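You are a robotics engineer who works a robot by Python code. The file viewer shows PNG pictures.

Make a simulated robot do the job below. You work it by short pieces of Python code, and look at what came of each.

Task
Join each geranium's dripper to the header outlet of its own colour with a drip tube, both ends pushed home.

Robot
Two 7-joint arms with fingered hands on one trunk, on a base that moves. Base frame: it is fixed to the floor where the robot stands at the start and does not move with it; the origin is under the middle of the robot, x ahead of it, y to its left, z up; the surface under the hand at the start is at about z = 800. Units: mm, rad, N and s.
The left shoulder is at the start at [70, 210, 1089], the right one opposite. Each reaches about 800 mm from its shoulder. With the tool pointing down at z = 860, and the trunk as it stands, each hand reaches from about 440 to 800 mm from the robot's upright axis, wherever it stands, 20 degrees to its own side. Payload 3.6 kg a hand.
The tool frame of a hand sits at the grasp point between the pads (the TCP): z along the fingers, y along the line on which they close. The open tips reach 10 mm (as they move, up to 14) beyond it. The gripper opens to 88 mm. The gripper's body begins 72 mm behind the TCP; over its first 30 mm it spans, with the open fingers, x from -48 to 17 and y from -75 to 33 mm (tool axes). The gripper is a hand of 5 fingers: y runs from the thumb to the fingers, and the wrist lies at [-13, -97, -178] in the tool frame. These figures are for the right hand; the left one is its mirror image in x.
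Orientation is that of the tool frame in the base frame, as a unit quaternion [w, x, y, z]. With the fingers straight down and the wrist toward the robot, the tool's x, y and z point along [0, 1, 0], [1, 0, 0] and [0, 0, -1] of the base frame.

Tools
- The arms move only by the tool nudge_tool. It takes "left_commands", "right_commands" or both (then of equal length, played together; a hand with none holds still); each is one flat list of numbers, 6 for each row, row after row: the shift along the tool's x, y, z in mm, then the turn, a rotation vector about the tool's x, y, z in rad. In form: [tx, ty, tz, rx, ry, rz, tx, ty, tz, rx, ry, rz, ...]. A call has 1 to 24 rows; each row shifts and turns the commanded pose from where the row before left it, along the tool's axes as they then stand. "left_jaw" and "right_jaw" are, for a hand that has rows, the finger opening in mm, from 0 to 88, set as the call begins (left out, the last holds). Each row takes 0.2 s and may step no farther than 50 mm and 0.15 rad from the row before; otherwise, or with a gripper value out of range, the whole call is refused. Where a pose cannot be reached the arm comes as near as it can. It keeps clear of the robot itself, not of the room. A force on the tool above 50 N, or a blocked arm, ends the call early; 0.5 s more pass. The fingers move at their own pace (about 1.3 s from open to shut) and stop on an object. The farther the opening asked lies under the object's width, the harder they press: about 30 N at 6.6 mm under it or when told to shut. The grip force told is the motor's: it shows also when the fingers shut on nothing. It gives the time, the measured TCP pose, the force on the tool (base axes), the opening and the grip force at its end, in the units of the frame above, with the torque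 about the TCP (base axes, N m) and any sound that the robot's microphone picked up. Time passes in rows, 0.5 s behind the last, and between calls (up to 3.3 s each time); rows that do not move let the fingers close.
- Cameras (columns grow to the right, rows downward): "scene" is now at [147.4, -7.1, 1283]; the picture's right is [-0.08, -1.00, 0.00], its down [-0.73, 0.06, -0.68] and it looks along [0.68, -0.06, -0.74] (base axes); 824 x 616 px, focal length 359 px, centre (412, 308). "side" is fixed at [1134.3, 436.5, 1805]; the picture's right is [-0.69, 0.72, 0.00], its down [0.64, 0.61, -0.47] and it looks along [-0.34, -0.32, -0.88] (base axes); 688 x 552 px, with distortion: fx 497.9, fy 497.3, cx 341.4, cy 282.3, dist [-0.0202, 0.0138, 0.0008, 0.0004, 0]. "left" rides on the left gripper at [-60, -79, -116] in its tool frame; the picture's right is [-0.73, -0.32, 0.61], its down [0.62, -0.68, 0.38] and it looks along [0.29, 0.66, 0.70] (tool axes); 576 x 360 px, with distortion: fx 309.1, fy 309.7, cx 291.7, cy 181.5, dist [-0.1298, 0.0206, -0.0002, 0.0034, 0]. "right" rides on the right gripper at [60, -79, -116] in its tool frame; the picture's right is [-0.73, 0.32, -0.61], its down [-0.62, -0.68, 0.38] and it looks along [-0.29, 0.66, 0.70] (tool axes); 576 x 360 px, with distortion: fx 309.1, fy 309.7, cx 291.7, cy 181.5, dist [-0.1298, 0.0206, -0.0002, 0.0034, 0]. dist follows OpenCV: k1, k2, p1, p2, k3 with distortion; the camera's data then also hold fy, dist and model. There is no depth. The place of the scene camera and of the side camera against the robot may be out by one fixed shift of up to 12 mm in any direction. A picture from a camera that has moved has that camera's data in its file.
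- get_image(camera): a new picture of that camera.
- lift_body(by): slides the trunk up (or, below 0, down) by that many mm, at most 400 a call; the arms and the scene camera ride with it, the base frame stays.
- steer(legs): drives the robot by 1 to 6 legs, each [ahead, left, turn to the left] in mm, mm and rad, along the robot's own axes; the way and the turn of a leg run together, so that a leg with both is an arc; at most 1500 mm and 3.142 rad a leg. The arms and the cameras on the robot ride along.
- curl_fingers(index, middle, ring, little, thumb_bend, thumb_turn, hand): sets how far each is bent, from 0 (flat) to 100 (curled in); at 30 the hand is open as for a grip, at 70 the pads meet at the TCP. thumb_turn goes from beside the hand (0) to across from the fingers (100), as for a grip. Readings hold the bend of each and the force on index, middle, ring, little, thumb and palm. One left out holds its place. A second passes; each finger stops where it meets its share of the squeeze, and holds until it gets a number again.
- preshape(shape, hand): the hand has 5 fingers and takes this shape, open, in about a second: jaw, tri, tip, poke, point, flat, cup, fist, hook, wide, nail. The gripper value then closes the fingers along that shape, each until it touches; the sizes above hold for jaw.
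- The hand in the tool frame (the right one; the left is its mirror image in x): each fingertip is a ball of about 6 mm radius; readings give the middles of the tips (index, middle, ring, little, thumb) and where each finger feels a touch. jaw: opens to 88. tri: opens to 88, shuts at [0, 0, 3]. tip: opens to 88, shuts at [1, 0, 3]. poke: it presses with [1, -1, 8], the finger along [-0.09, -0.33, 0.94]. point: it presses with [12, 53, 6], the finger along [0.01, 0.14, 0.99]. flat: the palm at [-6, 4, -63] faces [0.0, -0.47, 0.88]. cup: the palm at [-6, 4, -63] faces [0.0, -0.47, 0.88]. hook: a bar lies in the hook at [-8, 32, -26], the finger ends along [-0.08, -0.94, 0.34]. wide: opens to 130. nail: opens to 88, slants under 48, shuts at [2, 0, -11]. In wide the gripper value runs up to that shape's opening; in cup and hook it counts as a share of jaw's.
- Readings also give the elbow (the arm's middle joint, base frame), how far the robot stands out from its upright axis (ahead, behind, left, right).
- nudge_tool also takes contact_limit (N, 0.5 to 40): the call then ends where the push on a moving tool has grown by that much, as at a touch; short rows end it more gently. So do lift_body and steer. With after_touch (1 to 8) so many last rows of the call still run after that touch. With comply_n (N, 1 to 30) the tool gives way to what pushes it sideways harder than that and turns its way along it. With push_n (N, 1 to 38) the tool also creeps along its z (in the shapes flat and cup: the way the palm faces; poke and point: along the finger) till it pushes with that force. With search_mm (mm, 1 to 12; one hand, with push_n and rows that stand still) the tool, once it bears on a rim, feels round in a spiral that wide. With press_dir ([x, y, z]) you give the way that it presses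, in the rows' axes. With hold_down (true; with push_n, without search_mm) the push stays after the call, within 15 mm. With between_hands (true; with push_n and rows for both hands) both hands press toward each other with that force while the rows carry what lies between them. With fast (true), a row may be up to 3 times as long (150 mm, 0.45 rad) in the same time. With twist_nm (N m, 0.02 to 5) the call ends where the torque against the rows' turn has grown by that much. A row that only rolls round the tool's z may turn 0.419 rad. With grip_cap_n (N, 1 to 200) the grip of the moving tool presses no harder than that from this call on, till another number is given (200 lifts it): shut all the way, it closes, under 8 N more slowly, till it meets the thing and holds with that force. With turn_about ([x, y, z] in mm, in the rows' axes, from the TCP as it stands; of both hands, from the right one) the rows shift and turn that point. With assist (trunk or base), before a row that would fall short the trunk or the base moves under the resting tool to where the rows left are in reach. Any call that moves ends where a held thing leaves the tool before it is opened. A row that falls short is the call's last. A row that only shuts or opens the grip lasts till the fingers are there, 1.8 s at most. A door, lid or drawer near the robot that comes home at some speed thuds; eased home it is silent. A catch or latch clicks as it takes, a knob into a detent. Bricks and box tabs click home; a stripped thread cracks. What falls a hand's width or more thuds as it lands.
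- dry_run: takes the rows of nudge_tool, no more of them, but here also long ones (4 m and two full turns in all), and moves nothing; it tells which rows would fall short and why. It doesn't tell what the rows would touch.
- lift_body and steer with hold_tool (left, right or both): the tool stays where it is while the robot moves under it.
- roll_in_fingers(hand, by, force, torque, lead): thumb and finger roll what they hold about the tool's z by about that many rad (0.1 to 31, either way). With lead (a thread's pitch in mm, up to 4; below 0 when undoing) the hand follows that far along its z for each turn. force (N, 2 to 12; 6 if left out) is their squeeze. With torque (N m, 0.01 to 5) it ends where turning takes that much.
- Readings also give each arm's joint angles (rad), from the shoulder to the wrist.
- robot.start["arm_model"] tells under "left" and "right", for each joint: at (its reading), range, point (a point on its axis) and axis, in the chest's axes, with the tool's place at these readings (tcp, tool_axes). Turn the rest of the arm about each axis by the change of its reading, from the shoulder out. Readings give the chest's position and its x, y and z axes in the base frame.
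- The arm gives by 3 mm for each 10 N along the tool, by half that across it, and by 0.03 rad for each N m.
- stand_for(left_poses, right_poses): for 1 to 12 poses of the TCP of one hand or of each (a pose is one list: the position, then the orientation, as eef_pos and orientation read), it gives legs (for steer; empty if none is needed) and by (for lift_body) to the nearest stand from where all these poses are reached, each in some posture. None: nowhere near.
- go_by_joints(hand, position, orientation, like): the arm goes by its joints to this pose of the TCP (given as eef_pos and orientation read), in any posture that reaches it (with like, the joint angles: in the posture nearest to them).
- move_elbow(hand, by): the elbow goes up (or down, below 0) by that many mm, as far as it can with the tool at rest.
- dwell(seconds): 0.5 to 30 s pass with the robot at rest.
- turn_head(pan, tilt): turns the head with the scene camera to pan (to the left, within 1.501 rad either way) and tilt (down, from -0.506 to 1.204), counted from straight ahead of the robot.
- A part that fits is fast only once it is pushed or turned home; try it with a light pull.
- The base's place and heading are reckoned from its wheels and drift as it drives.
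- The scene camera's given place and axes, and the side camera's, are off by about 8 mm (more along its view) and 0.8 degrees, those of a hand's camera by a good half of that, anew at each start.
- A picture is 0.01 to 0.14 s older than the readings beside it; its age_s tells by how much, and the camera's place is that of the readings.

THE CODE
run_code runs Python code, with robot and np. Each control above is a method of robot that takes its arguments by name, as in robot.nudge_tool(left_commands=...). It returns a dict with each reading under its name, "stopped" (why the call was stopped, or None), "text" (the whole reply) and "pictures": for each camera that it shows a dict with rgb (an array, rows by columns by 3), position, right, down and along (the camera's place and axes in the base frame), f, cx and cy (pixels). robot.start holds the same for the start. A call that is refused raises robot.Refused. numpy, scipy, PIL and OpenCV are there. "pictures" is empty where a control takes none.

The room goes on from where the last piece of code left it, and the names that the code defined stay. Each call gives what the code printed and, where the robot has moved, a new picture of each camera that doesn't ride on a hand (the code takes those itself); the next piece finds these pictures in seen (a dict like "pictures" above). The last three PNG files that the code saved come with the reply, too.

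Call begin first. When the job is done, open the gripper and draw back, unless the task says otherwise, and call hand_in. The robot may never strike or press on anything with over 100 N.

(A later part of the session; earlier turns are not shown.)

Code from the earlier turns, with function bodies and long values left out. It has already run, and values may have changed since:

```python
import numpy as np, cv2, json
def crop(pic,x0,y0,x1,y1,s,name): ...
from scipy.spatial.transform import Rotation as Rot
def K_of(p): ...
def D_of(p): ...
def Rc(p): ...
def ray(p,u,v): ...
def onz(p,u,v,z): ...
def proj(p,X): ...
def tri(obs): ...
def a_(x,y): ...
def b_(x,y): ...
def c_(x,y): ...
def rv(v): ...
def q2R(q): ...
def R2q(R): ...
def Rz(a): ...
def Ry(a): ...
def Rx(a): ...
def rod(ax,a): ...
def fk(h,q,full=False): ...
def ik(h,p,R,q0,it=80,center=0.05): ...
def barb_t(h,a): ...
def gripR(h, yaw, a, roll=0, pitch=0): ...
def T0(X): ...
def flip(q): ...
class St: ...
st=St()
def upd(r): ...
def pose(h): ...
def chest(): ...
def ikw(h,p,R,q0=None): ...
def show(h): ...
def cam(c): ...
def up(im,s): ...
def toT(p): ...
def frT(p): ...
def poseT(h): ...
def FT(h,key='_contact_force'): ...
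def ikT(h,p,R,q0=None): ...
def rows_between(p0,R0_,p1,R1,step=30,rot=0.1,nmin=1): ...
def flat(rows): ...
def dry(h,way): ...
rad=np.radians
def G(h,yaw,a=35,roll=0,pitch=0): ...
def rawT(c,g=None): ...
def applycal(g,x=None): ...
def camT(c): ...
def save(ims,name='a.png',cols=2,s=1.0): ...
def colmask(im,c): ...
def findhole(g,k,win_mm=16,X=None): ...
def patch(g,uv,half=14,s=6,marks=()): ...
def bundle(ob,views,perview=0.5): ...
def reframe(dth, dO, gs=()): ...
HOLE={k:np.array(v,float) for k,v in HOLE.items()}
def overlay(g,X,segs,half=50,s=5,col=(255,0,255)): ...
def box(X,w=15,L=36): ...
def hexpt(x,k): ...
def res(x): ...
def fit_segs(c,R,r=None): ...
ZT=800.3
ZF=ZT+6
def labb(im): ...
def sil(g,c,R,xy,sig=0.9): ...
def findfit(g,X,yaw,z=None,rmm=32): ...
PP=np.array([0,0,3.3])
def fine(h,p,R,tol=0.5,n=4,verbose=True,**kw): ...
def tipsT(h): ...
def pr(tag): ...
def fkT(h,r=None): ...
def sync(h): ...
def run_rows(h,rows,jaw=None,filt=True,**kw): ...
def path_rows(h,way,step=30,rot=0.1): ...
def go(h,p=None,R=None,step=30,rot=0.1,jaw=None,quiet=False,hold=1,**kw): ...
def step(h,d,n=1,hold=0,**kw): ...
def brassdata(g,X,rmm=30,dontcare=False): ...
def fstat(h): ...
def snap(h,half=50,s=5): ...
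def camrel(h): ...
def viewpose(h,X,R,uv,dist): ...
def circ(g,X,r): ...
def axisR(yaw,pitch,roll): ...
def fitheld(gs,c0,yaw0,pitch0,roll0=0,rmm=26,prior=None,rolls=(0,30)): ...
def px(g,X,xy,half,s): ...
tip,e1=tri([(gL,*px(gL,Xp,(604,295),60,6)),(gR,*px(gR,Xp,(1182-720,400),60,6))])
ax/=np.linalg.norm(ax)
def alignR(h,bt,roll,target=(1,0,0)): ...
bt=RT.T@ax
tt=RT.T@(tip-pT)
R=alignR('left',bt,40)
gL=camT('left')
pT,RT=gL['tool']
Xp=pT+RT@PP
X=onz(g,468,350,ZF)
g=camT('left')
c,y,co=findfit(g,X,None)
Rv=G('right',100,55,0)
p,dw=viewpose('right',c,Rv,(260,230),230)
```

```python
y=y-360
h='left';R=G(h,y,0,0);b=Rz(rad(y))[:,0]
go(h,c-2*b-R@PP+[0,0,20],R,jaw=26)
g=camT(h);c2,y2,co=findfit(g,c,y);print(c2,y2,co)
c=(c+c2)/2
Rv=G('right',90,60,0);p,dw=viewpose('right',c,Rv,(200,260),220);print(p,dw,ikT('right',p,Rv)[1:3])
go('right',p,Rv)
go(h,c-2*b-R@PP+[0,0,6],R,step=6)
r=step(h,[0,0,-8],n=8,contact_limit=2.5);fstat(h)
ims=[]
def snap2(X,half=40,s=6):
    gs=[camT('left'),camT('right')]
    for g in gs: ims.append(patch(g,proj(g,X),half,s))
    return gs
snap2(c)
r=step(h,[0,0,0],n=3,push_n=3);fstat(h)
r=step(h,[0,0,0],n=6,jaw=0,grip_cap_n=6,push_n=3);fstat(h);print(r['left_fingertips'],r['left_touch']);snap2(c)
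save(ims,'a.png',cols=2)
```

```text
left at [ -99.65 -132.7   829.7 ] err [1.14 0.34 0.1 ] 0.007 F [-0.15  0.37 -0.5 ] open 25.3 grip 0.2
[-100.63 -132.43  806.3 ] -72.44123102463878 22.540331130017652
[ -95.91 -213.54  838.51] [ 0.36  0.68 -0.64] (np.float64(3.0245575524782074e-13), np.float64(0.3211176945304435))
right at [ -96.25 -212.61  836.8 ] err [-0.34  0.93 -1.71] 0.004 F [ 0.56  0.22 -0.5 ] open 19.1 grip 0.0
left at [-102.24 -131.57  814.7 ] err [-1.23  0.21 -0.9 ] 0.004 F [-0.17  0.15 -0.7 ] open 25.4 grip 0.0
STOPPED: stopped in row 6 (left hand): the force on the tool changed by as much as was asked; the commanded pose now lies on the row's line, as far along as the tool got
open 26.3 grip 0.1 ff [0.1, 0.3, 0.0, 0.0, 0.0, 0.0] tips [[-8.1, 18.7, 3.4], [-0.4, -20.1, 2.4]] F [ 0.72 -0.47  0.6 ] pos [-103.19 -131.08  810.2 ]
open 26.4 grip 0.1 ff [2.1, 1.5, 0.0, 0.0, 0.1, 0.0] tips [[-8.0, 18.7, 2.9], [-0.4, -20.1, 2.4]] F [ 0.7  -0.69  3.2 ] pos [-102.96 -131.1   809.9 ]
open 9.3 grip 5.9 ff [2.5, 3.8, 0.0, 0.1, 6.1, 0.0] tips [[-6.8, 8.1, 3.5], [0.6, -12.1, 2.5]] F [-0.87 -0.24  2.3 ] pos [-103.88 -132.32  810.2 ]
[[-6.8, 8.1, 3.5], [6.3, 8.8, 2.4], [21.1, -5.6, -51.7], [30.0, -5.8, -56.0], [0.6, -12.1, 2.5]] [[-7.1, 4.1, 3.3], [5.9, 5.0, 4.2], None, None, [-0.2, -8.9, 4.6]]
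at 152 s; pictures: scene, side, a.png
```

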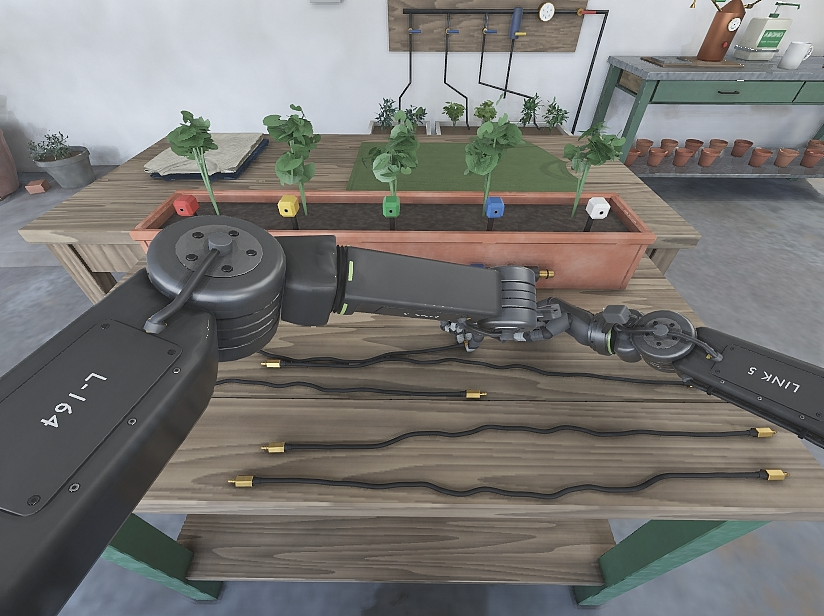

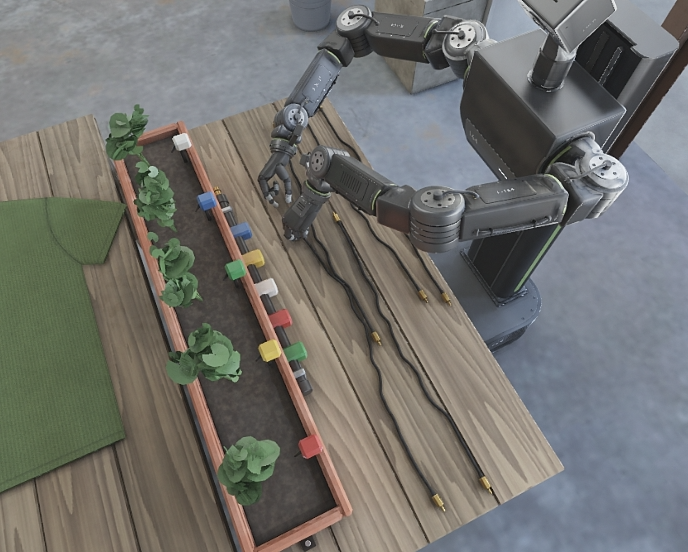

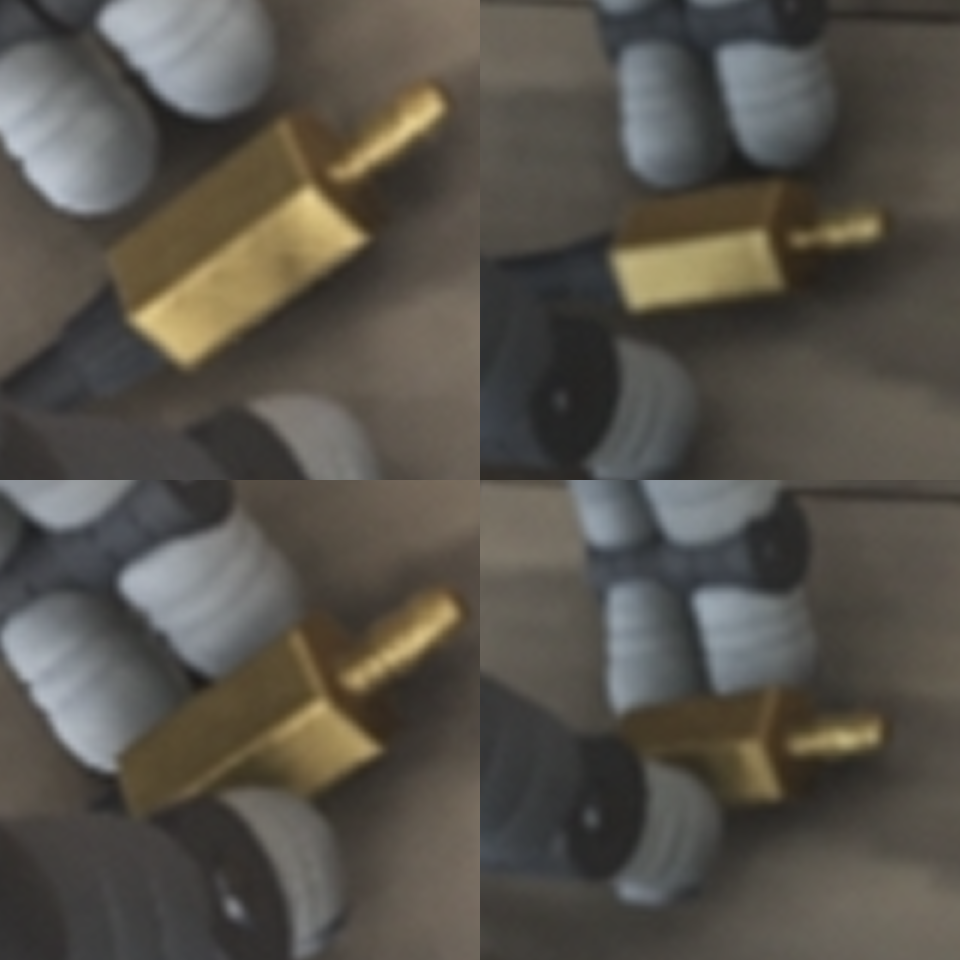

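```python
def fstat(h):
    r=st.r;f=lambda a:[a[i] for i in(0,1,4)]
    print('open',r[h+'_opening'],'grip',r[h+'_finger_force'],'ff',f(r[h+'_finger forces']),'tips',f(r[h+'_fingertips']),'touch',f(r[h+'_touch']) if h+'_touch' in r else None,'F',FT(h),'pos',poseT(h)[0])
ims=[]
def pinchX(h):
    p,R=poseT(h);return p+R@PP
step(h,[0,0,12],n=3,hold=1);fstat(h);snap2(pinchX(h))
for cap in (9,12,16):
    step(h,[0,0,0],n=4,jaw=0,grip_cap_n=cap);fstat(h);snap2(pinchX(h))
    if st.r['left_opening']<6:break
save(ims,'a.png',cols=4,s=0.8)
```

```text
STOPPED: stopped in row 4 (left hand): the held thing left the tool; the commanded pose is now the measured one
open 0.0 grip 0.0 ff [0.0, 0.0, 0.0] tips [[-7.0, 3.6, 3.5], [6.7, 3.1, 3.2], [-0.7, -7.0, 2.2]] touch None F [ 0.59  0.13 -0.3 ] pos [-102.83 -130.08  821.3 ]
open 0.0 grip 9.6 ff [0.0, 0.0, 0.1] tips [[-7.3, 0.7, 3.6], [8.0, -0.2, 3.5], [-0.1, -3.4, 2.2]] touch None F [0.47 0.18 0.1 ] pos [-102.92 -130.12  821.2 ]
at 154 s; pictures: scene, side, a.png
```

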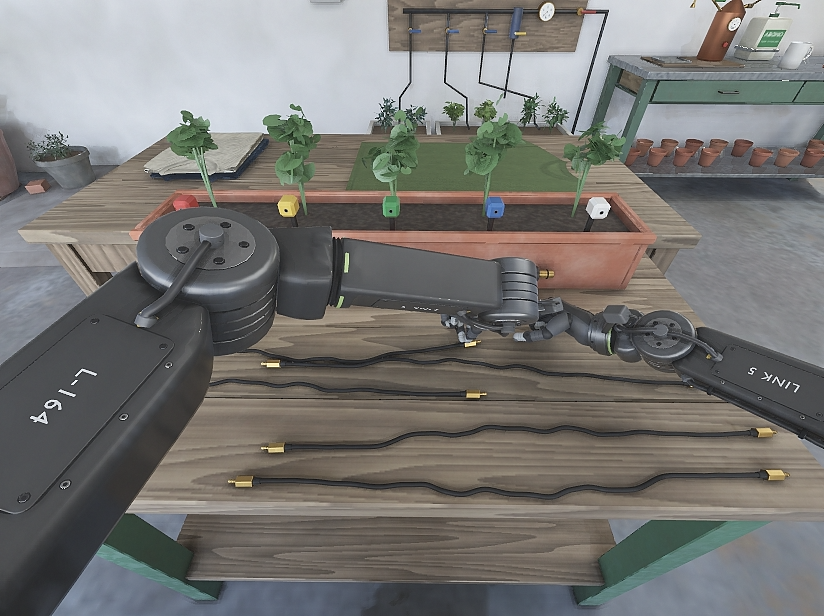

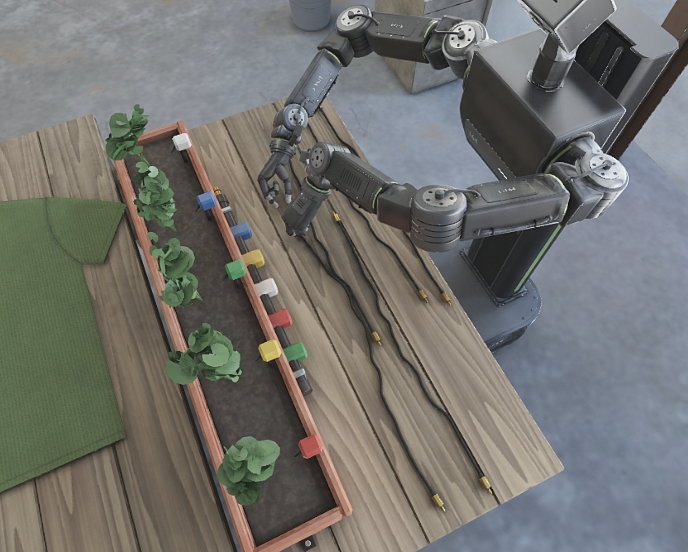

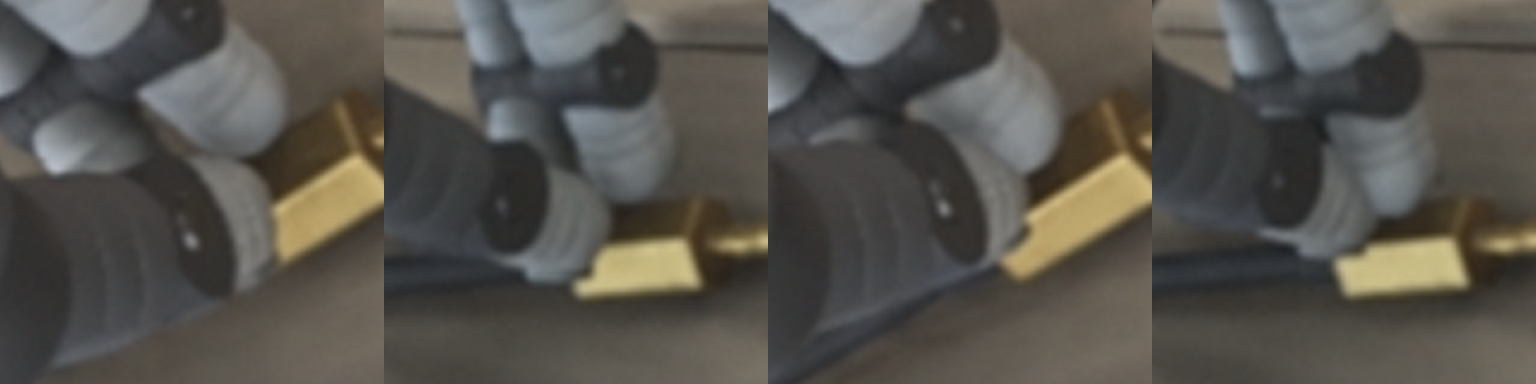

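```python
step(h,[0,0,25],n=3,jaw=24)
upd(robot.preshape(shape='nail',hand=h))
step(h,[0,0,0],n=2,jaw=24);fstat(h)
g=camT(h);c,y,co=findfit(g,c,y);print(c,y,co)
t=np.array(st.r[h+'_fingertips'])[[0,4]];mid=t.mean(0);print(mid)
R=G(h,y,0,0);b=Rz(rad(y))[:,0]
go(h,c-1*b-R@mid+[0,0,18],R)
g=camT(h);c2,y2,co=findfit(g,c,y);print(c2,y2,co);c=(c+c2)/2
go(h,c-1*b-R@mid+[0,0,6],R,step=6)
r=step(h,[0,0,-10],n=10,contact_limit=2.5);fstat(h)
ims=[];snap2(c)
r=step(h,[0,0,0],n=3,push_n=3);fstat(h)
r=step(h,[0,0,0],n=6,jaw=0,grip_cap_n=5,push_n=3);fstat(h);snap2(c)
step(h,[0,0,24],n=3,hold=1);fstat(h);snap2(c+[0,0,24])
save(ims,'a.png',cols=2)
```

```text
open 25.0 grip 0.1 ff [0.0, 0.1, 0.0] tips [[-2.1, 17.7, -11.2], [6.6, -2.8, -39.2], [-1.0, -18.8, -11.9]] touch None F [ 1.09 -0.86 -0.7 ] pos [-102.84 -131.7   846.7 ]
[-102.52 -135.27  806.3 ] -76.39326288178904 12.259303680899832
[ -1.55  -0.55 -11.55]
left at [-101.87 -134.97  812.4 ] err [ 0.72 -2.31 -0.35] 0.006 F [ 0.65 -0.28  1.  ] open 25.2 grip 0.0
[-102.44 -135.33  806.3 ] -75.37546635971755 20.516357482161787
left at [-102.31 -133.32  801.6 ] err [ 0.24 -0.62  0.85] 0.006 F [0.08 0.35 0.3 ] open 25.2 grip 0.0
STOPPED: stopped in row 8 (left hand): the force on the tool changed by as much as was asked; the commanded pose now lies on the row's line, as far along as the tool got
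open 23.5 grip 0.1 ff [1.0, 0.0, 0.1] tips [[-1.8, 18.2, -10.2], [6.6, -2.8, -39.2], [-2.1, -19.4, -11.9]] touch [[-5.1, 14.8, -4.0], None, None] F [ 0.12 -1.13  0.2 ] pos [-101.04 -132.17  794.7 ]
open 24.8 grip 0.1 ff [1.0, 0.0, 0.0] tips [[-1.7, 17.6, -11.2], [6.6, -2.8, -39.2], [-1.7, -18.9, -11.8]] touch [[-5.0, 15.7, -5.1], None, None] F [-0.74  0.78  1.4 ] pos [-101.19 -132.34  794.3 ]
open 10.2 grip 5.2 ff [5.3, 0.1, 4.7] tips [[-2.5, 9.0, -10.7], [6.5, -2.2, -48.0], [-1.6, -13.1, -12.3]] touch [[-3.9, 7.4, -10.4], None, [-2.1, -8.6, -10.6]] F [ 0.58 -0.1   2.  ] pos [-102.19 -131.98  794.7 ]
open 9.1 grip 5.1 ff [3.7, 0.1, 3.6] tips [[-2.5, 9.0, -10.7], [6.5, -2.2, -48.0], [-1.2, -11.8, -11.9]] touch [[-2.7, 5.4, -12.1], None, [-3.1, -8.3, -10.7]] F [ 0.45  0.5  -0.1 ] pos [-102.43 -131.64  817.8 ]
at 167 s; pictures: scene, side, a.png
```

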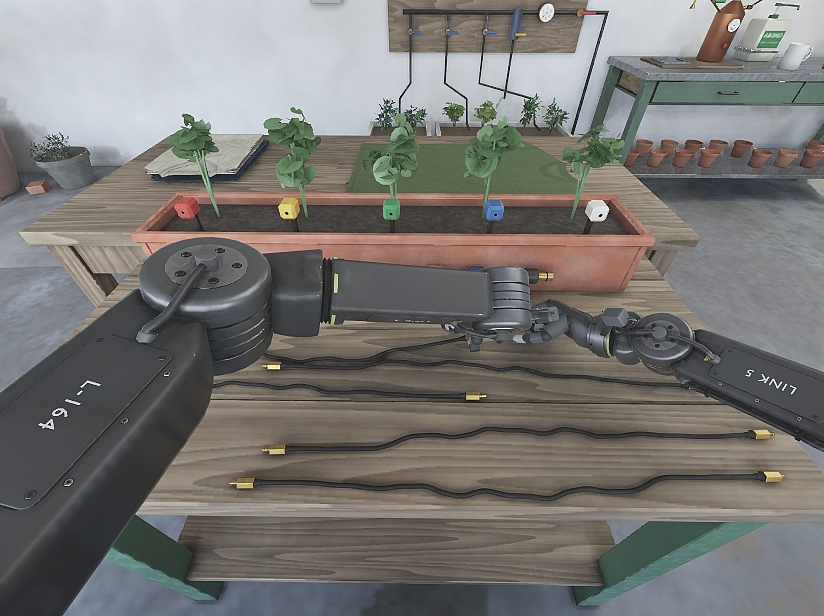

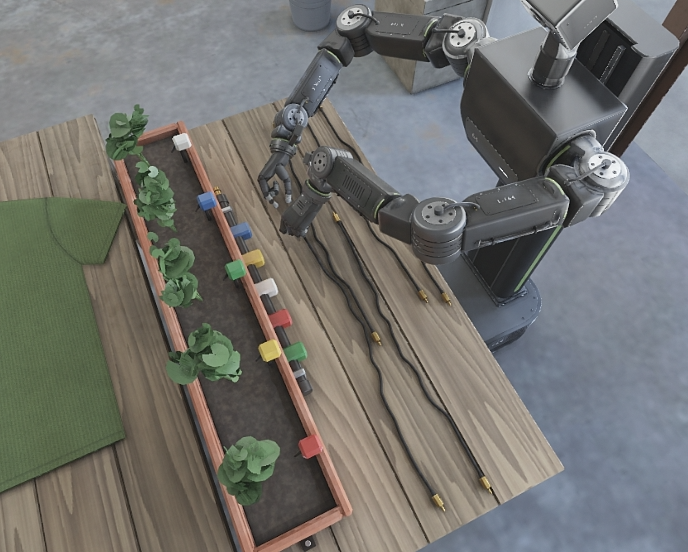

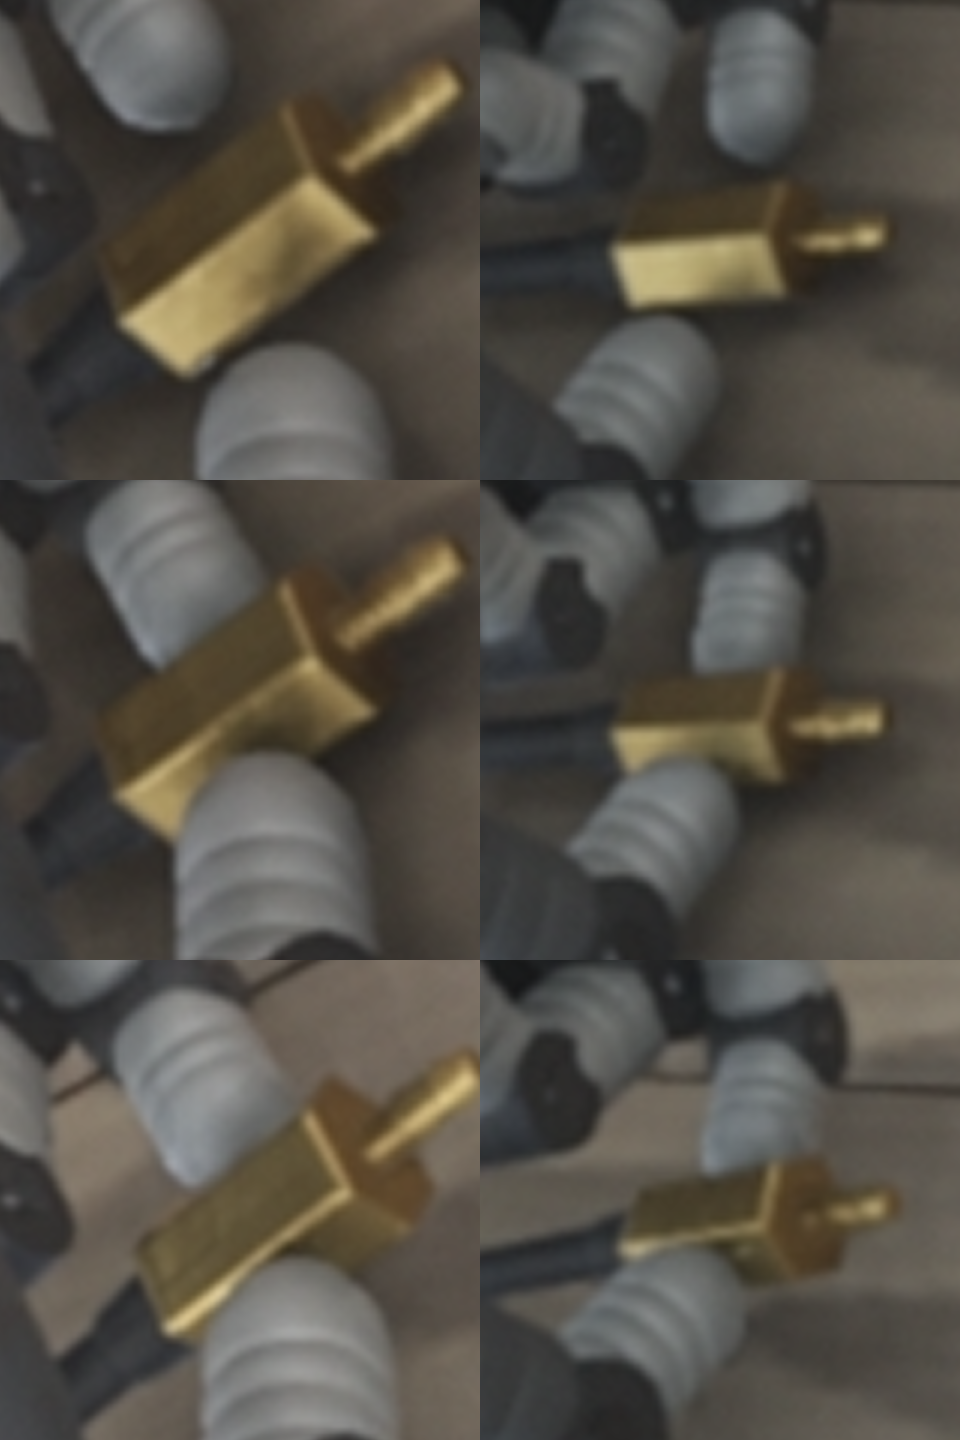

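```python
def pinchX(h):
    p,R=poseT(h);t=np.array(st.r[h+'_fingertips']);return p+R@((t[0]+t[4])/2)
ims=[]
for cap in (9,13,18,25):
    step(h,[0,0,0],n=4,jaw=0,grip_cap_n=cap);fstat(h);gs=snap2(pinchX(h)+[1,-5,0])
    if st.r['left_opening']<6:break
save(ims,'a.png',cols=4,s=0.8)
```

```text
open 6.6 grip 9.5 ff [7.7, 0.0, 7.5] tips [[-3.1, 8.2, -9.7], [7.0, -2.0, -48.5], [-2.5, -11.7, -10.6]] touch [[-2.3, 4.9, -11.3], None, [-3.5, -7.6, -9.5]] F [0.1  0.58 0.1 ] pos [-102.37 -131.51  817.9 ]
open 5.6 grip 13.3 ff [11.5, 0.0, 11.3] tips [[-5.0, 7.9, -9.8], [7.0, -2.0, -48.5], [-1.5, -11.7, -11.6]] touch [[-4.8, 4.4, -9.7], None, [-2.8, -8.1, -11.4]] F [ 0.83 -0.75 -0.5 ] pos [-102.28 -131.48  817.9 ]
at 169 s; pictures: scene, side, a.png
```

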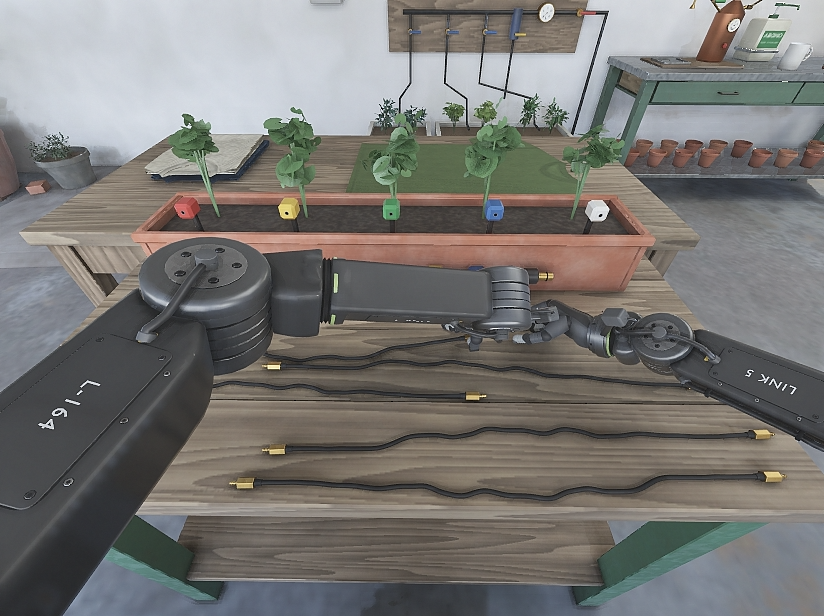

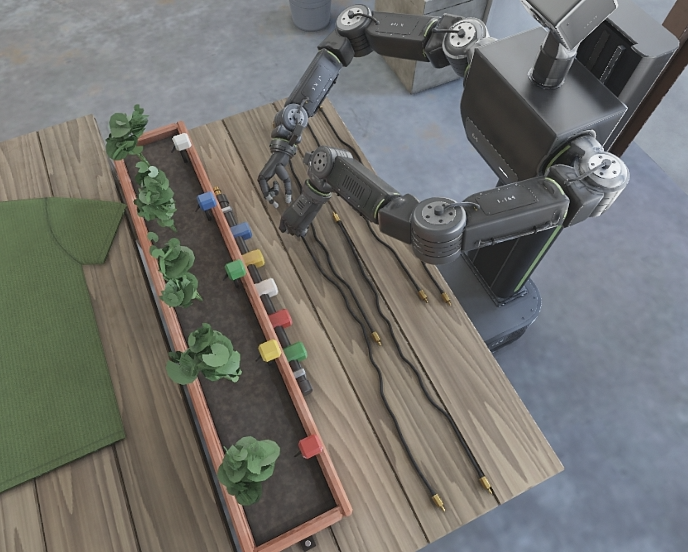

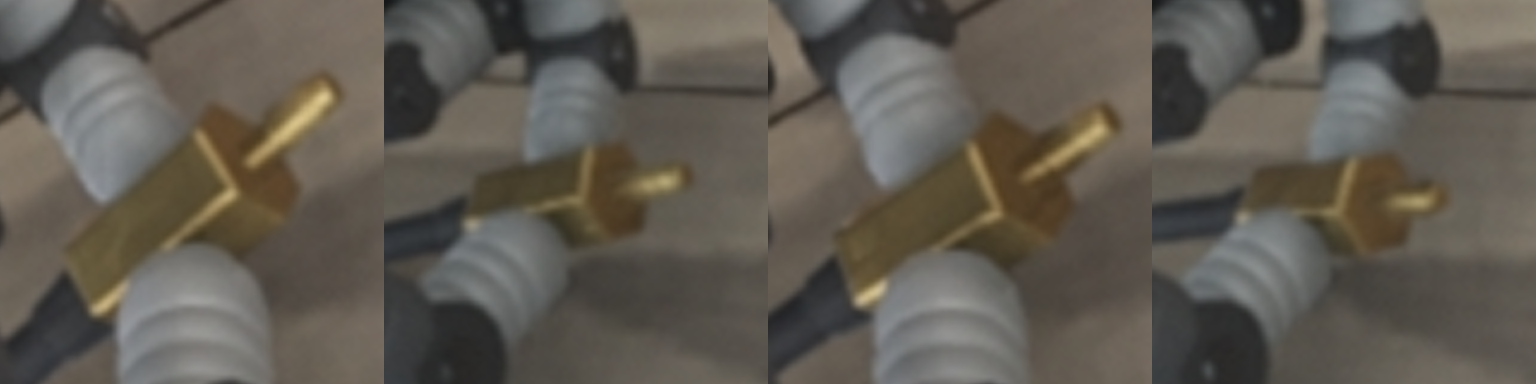

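```python
step(h,[0,0,0],n=3,jaw=0,grip_cap_n=9);fstat(h)
def pinch_t(h):
    t=np.array(st.r[h+'_fingertips']);return (t[0]+t[4])/2
def gop(h,X,R,pt=None,step=10,rot=0.06,**kw):
    # carry the tool point pt straight to X while turning to R
    pt=pinch_t(h) if pt is None else pt
    p0,R0_=st.cmd[h];X0=p0+R0_@pt;R=R0_ if R is None else R;X=X0 if X is None else np.array(X,float)
    w=Rot.from_matrix(R0_.T@R).as_rotvec();n=int(max(1,np.ceil(np.linalg.norm(X-X0)/step),np.ceil(np.linalg.norm(w)/rot)))
    way=[]
    for i in range(1,n+1):
        Ri=R0_@rv(w*i/n);way.append((X0+(X-X0)*i/n-Ri@pt,Ri))
    r=run_rows(h,path_rows(h,way,50,0.15)+[np.zeros(6)],**kw)
    p1,R1=poseT(h);e=p1+R1@pt-X
    if np.linalg.norm(e)>3 or r['stopped']:print('  gop err',e,'F',FT(h))
    return r
X=pinchX(h);pt=pinch_t(h)
gop(h,[X[0],X[1],ZF+2.5],None,step=4,contact_limit=3);fstat(h)
gop(h,None,G(h,y,18,0),rot=0.03,contact_limit=3);fstat(h)
ims=[];snap2(pinchX(h)+[1,-5,0])
step(h,[0,0,44],n=6,hold=1);fstat(h)
gs=snap2(pinchX(h)+[1,-5,0]);save(ims,'a.png',cols=2)
```

```text
open 5.6 grip 9.6 ff [9.4, 0.1, 9.4] tips [[-2.6, 8.3, -9.7], [7.0, -2.0, -48.5], [-3.1, -12.0, -10.4]] touch [[-3.0, 3.7, -11.2], None, [-2.7, -7.4, -10.3]] F [-0.37  0.93  0.1 ] pos [-102.28 -131.48  817.9 ]
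open 5.5 grip 9.2 ff [8.9, 0.0, 9.0] tips [[-3.6, 8.3, -10.0], [7.0, -2.0, -48.5], [-3.9, -11.5, -11.2]] touch [[-4.4, 3.3, -10.3], None, [-3.8, -8.5, -10.3]] F [-1.06 -0.85  0.5 ] pos [-102.72 -129.82  797.  ]
open 5.9 grip 9.0 ff [9.4, 0.0, 9.1] tips [[-3.3, 6.5, -11.5], [7.0, -2.0, -48.5], [-3.9, -11.5, -11.2]] touch [[-1.9, 3.6, -9.7], None, [-2.7, -7.4, -9.8]] F [-0.07  0.72  1.6 ] pos [-101.28 -135.92  797.9 ]
open 5.9 grip 9.1 ff [9.0, 0.1, 8.7] tips [[-3.3, 6.5, -11.5], [7.0, -2.0, -48.5], [-3.9, -11.5, -11.2]] touch [[-1.7, 3.7, -10.3], None, [-3.3, -7.0, -9.3]] F [-0.17 -0.39 -0.4 ] pos [-101.46 -134.92  841.3 ]
at 176 s; pictures: scene, side, a.png
```

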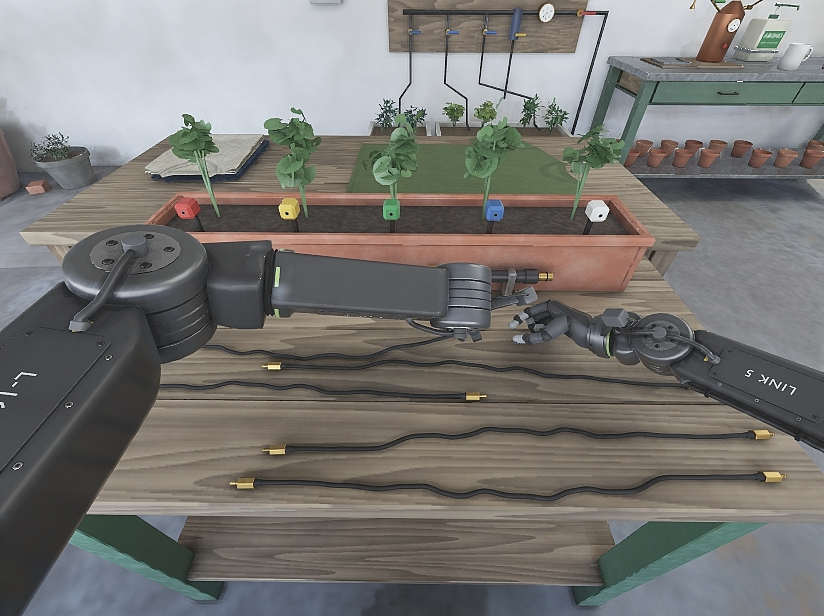

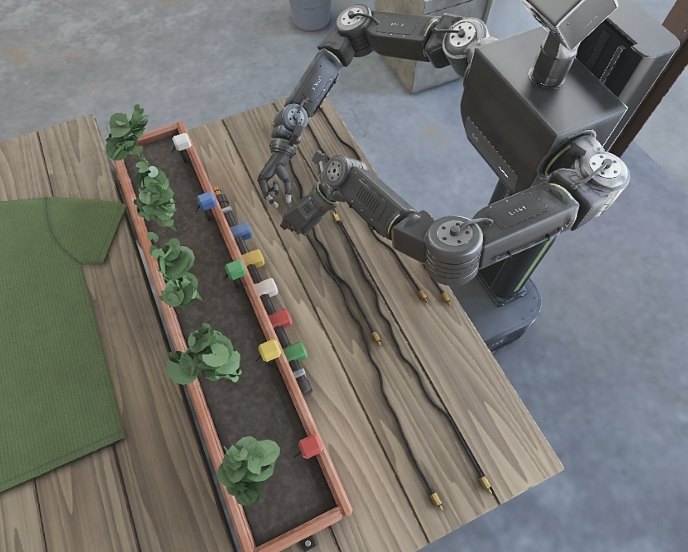

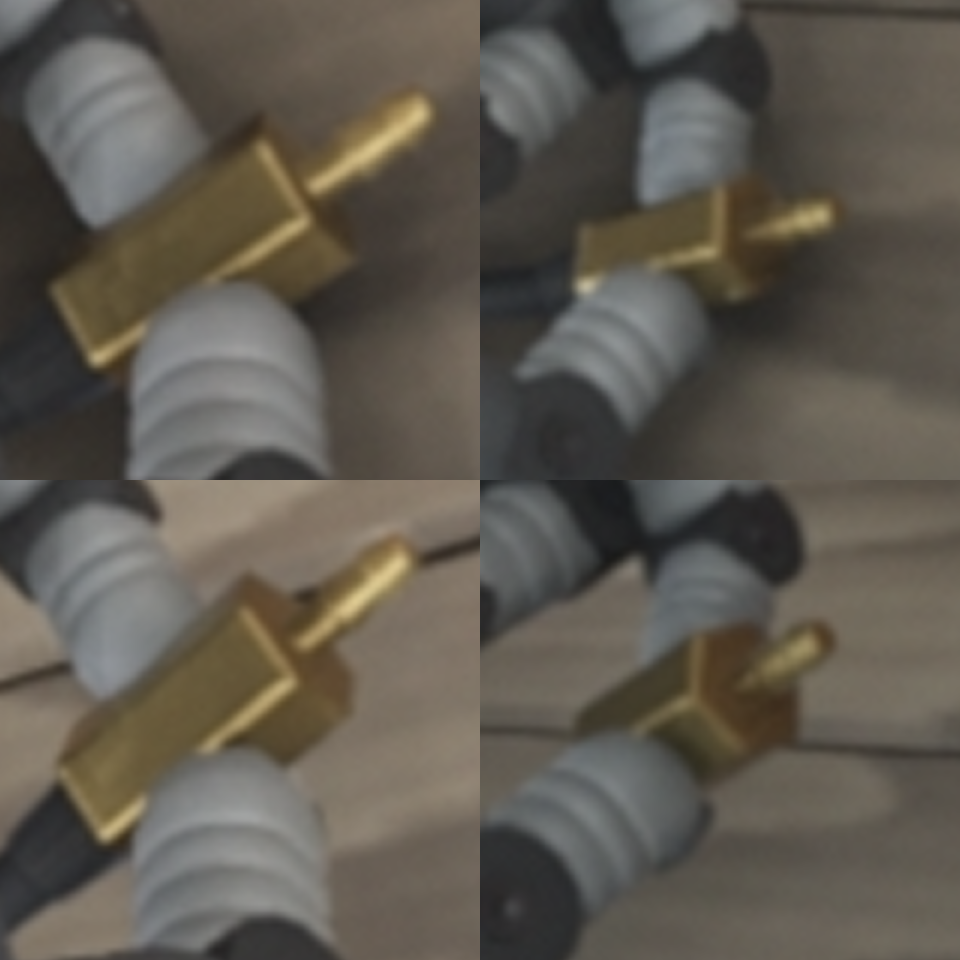

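```python
Xc=pinchX(h)+[1,-5,0]
def man(gs,Xc,tips,roots,half=40,s=6):
    tip,e1=tri([(g,*px(g,Xc,t,half,s)) for g,t in zip(gs,tips)]);root,e2=tri([(g,*px(g,Xc,t,half,s)) for g,t in zip(gs,roots)])
    ax=tip-root;L=np.linalg.norm(ax);ax/=L
    print('tip',tip,e1,'root',root,e2,'len %.1f'%L,'yaw %.1f pitch %.1f'%(np.degrees(np.arctan2(ax[1],ax[0])),np.degrees(np.arcsin(ax[2]))));return tip,root,ax
tip,root,ax=man(gs,Xc,[(410,68),(344,152)],[(297,168),(268,205)])
print(pinchX(h),root-10*ax, (tip-pinchX(h))/np.linalg.norm(tip-pinchX(h)),ax)
```

```text
tip [ -98.5  -157.6   861.47] [0.65 0.65] root [-101.44 -146.94  857.49] [0.61 0.61] len 11.8 yaw -74.6 pitch 19.8
[-103.9  -135.43  853.21] [-103.94 -137.87  854.1 ] [ 0.22 -0.91  0.34] [ 0.25 -0.91  0.34]
at 176 s; pictures: none, as the robot has not moved
```

```python
go('right',[-130,-290,880],G('right',90,55,0))
R=G(h,0,18,37);print(ikT(h,HOLE['hy']+[-8,0,0]-R@pinch_t(h),R)[:3])
ims=[]
def snap1(h,half=40,s=6):
    g=camT(h);p,R=g['tool'];ims.append(patch(g,proj(g,p+R@(pinch_t(h)+5*barb_t(h,0))),half,s));return g
for X,R in [([-90,-125,853],G(h,-50,18,15)),([-75,-100,853],G(h,-25,18,28)),([-60,-80,853],G(h,0,18,37))]:
    r=gop(h,X,R);fstat(h);snap1(h)
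    if r['stopped']:break
save(ims,'a.png',cols=3)
Rv=G('right',80,55,0);p,dw=viewpose('right',pinchX(h),Rv,(170,200),190);print(p,dw,ikT('right',p,Rv)[1:3])
```

```text
right at [-129.68 -289.06  878.4 ] err [ 0.32  0.94 -1.6 ] 0.003 F [-0.41 -0.59  0.1 ] open 19.1 grip 0.1
(array([ 1.71, -0.08, -2.09,  0.85, -1.32,  1.13, -0.5 ]), np.float64(2.5995863016086693e-13), np.float64(0.2832921991339219))
open 5.1 grip 9.3 ff [8.1, 0.1, 7.9] tips [[-2.5, 8.7, -10.2], [7.0, -2.0, -48.5], [-3.2, -12.4, -11.1]] touch [[-2.8, 3.6, -10.7], None, [-2.9, -7.3, -10.3]] F [-0.65 -0.79 -0.1 ] pos [ -89.03 -126.37  840.9 ]
open 5.1 grip 8.9 ff [9.1, 0.0, 9.0] tips [[-3.5, 7.7, -10.4], [7.0, -2.0, -48.5], [-2.1, -11.9, -10.7]] touch [[-2.3, 3.6, -10.4], None, [-3.2, -6.9, -10.4]] F [ 0.69  0.16 -0.6 ] pos [ -75.36 -105.41  842.5 ]
open 5.4 grip 8.8 ff [9.0, 0.0, 9.1] tips [[-4.5, 8.7, -9.8], [7.0, -2.0, -48.5], [-2.1, -11.9, -10.7]] touch [[-2.4, 4.2, -9.4], None, [-3.4, -7.5, -9.9]] F [ 0.52  0.31 -0.1 ] pos [-59.3  -82.86 843.1 ]
[ -74.98 -150.96  841.21] [ 0.57  0.62 -0.54] (np.float64(2.3840625877557234e-13), np.float64(0.5271850490804217))
at 185 s; pictures: scene, side, a.png
```

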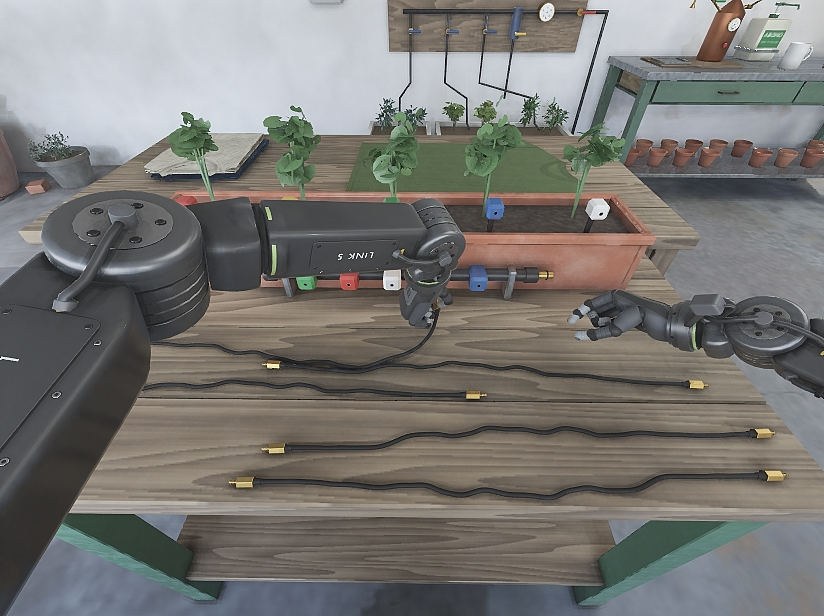

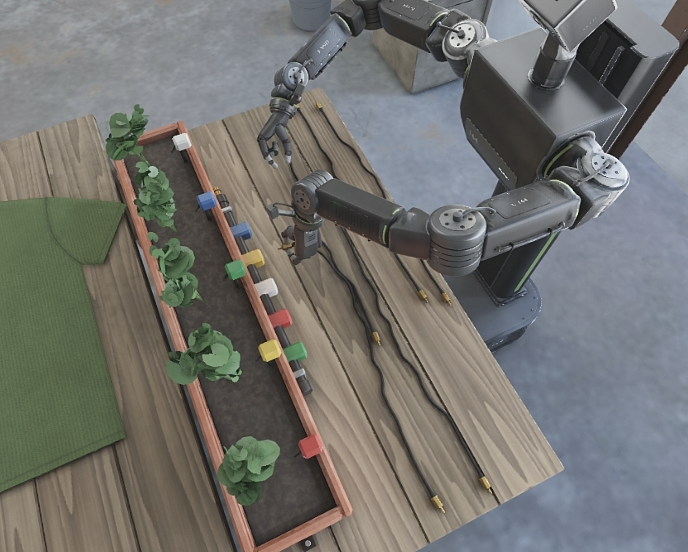

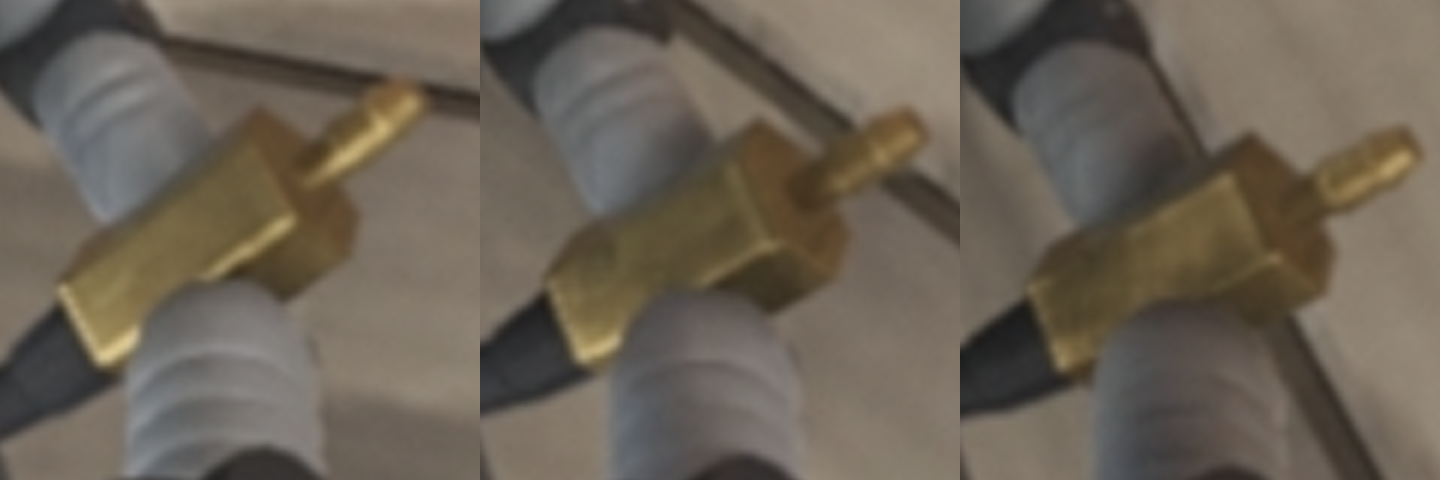

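```python
go('right',[-90,-175,845],Rv)
ims=[];Xc=pinchX(h)+[8,0,0];gs=snap2(Xc);save(ims,'a.png',cols=2);save(gs,'b.png',s=1.3)
```

```text
right at [ -87.25 -176.5   842.9 ] err [ 2.75 -1.5  -2.1 ] 0.003 F [ 0.61 -0.19 -0.5 ] open 19.1 grip 0.0
at 190 s; pictures: scene, side, a.png, b.png
```

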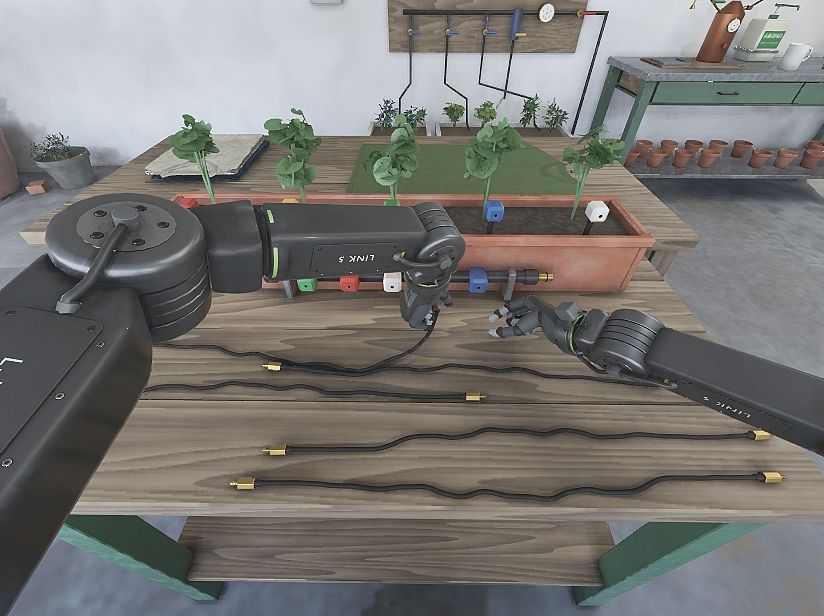

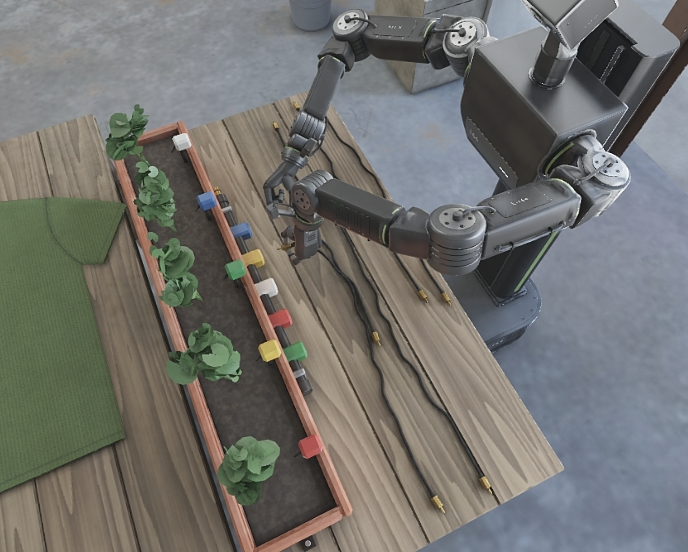

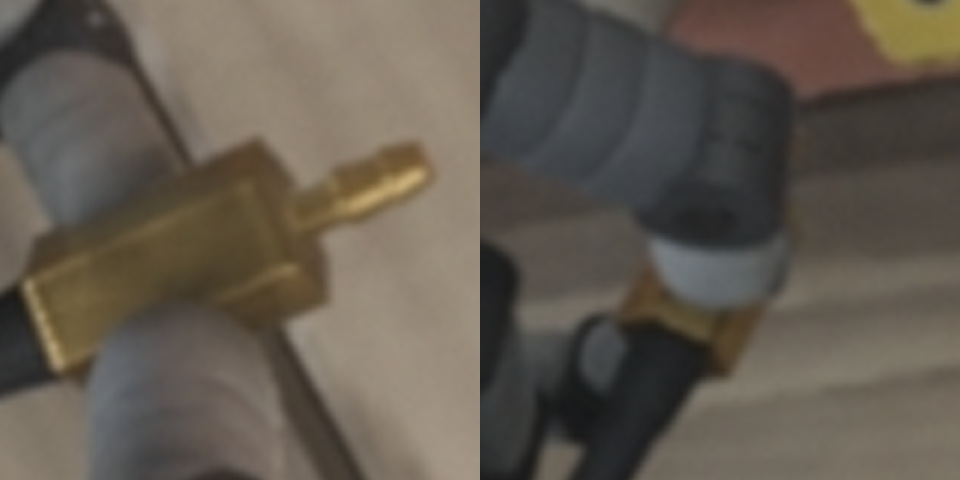

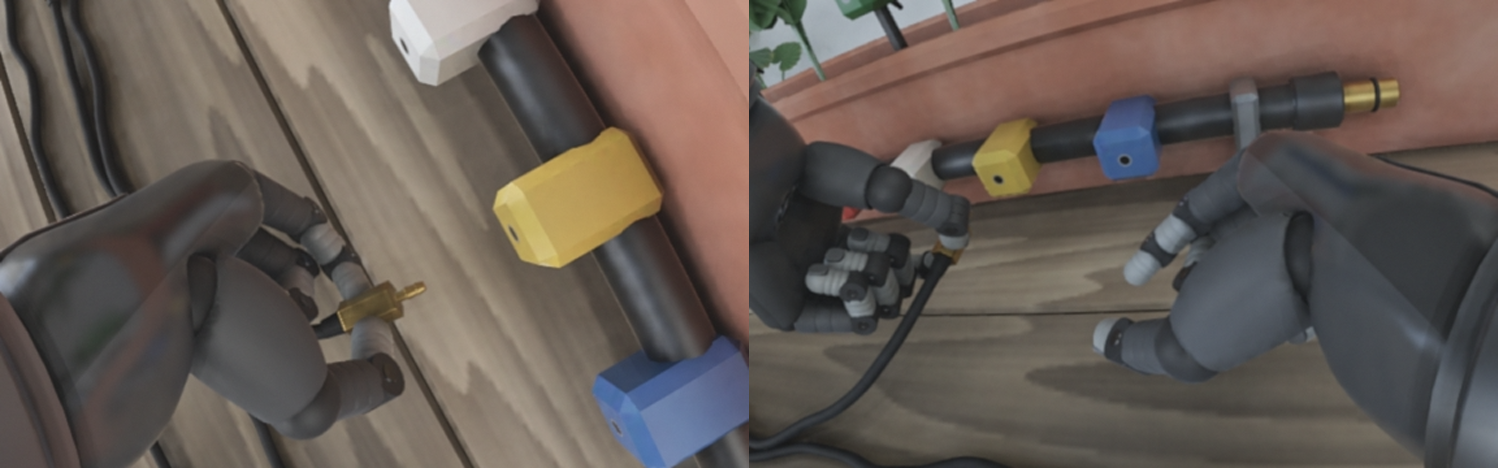

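```python
def handpts(h,p,R):
    s=1 if h=='right' else -1
    loc=np.array([[0,20,4],[0,-20,3],[-40,40,-30],[10,50,-40],[-45,20,-60],[15,-50,-50],[-45,-60,-90],[-45,30,-100],[15,30,-95],[-13,-97,-178],[60,-79,-116]],float);loc[:,0]*=s
    rr=np.array([8,8,10,10,10,12,12,12,12,45,28.])
    return p+loc@R.T,rr
def clearance(h,p,R):
    P_,rr=handpts(h,p,R);x,y,z=P_.T
    d=np.minimum(z-ZT,np.where(z<870,0-x,np.where(z<990,40-x,70-x)))
    return (d-rr).min()
def plan_view(h,X,want,other=None,n=1500,seed=0,mind=35):
    rng=np.random.default_rng(seed);s=1 if h=='right' else -1;want=np.array(want,float)/np.linalg.norm(want);c=[]
    for i in range(n):
        yaw,a,roll=s*rng.uniform(60,135),rng.uniform(20,65),rng.uniform(-15,40);uv=(rng.uniform(70,250),rng.uniform(70,290));dist=rng.uniform(150,260)
        R=G(h,yaw,a,roll);p,dw=viewpose(h,X,R,(uv[0] if s>0 else 583-uv[0],uv[1]),dist)
        cl=clearance(h,p,R)
        if cl<12:continue
        if other is not None:
            A,ra=handpts(h,p,R);B,rb=handpts(other,*st.cmd[other]) if isinstance(other,str) else other
            if (np.linalg.norm(A[:,None]-B[None],axis=2)-ra[:,None]-rb[None]).min()<mind:continue
        c.append((np.degrees(np.arccos(dw@want))+dist/15,p,R,dw,(round(yaw),round(a),round(roll),np.round(uv),round(dist),round(cl))))
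    c.sort(key=lambda t:t[0])
    for t in c[:60]:
        q,e,mg,_=ikT(h,t[1],t[2])
        if e<0.5 and mg>0.15: print('view',t[1],t[3],t[4],'mg %.2f'%mg);return t[1],t[2]
    print('no view')
pv=plan_view('right',HOLE['hy']+[-15,0,0],(0.25,0.88,-0.4),'left',n=4000)
print(dry('right',[pv])['text'])
```

```text
view [ -46.07 -210.36  865.3 ] [ 0.27  0.75 -0.61] (83, 56, 24, array([138., 200.]), 252, 12) mg 0.75
every row is in reach
right fingertips at the last pose, as now bent (base frame): [[765.0, -178.0, 858.0], [738.0, -208.0, 883.0], [726.0, -218.0, 877.0], [718.0, -225.0, 873.0], [739.0, -166.0, 872.0]]
at 194 s; pictures: scene, side
```

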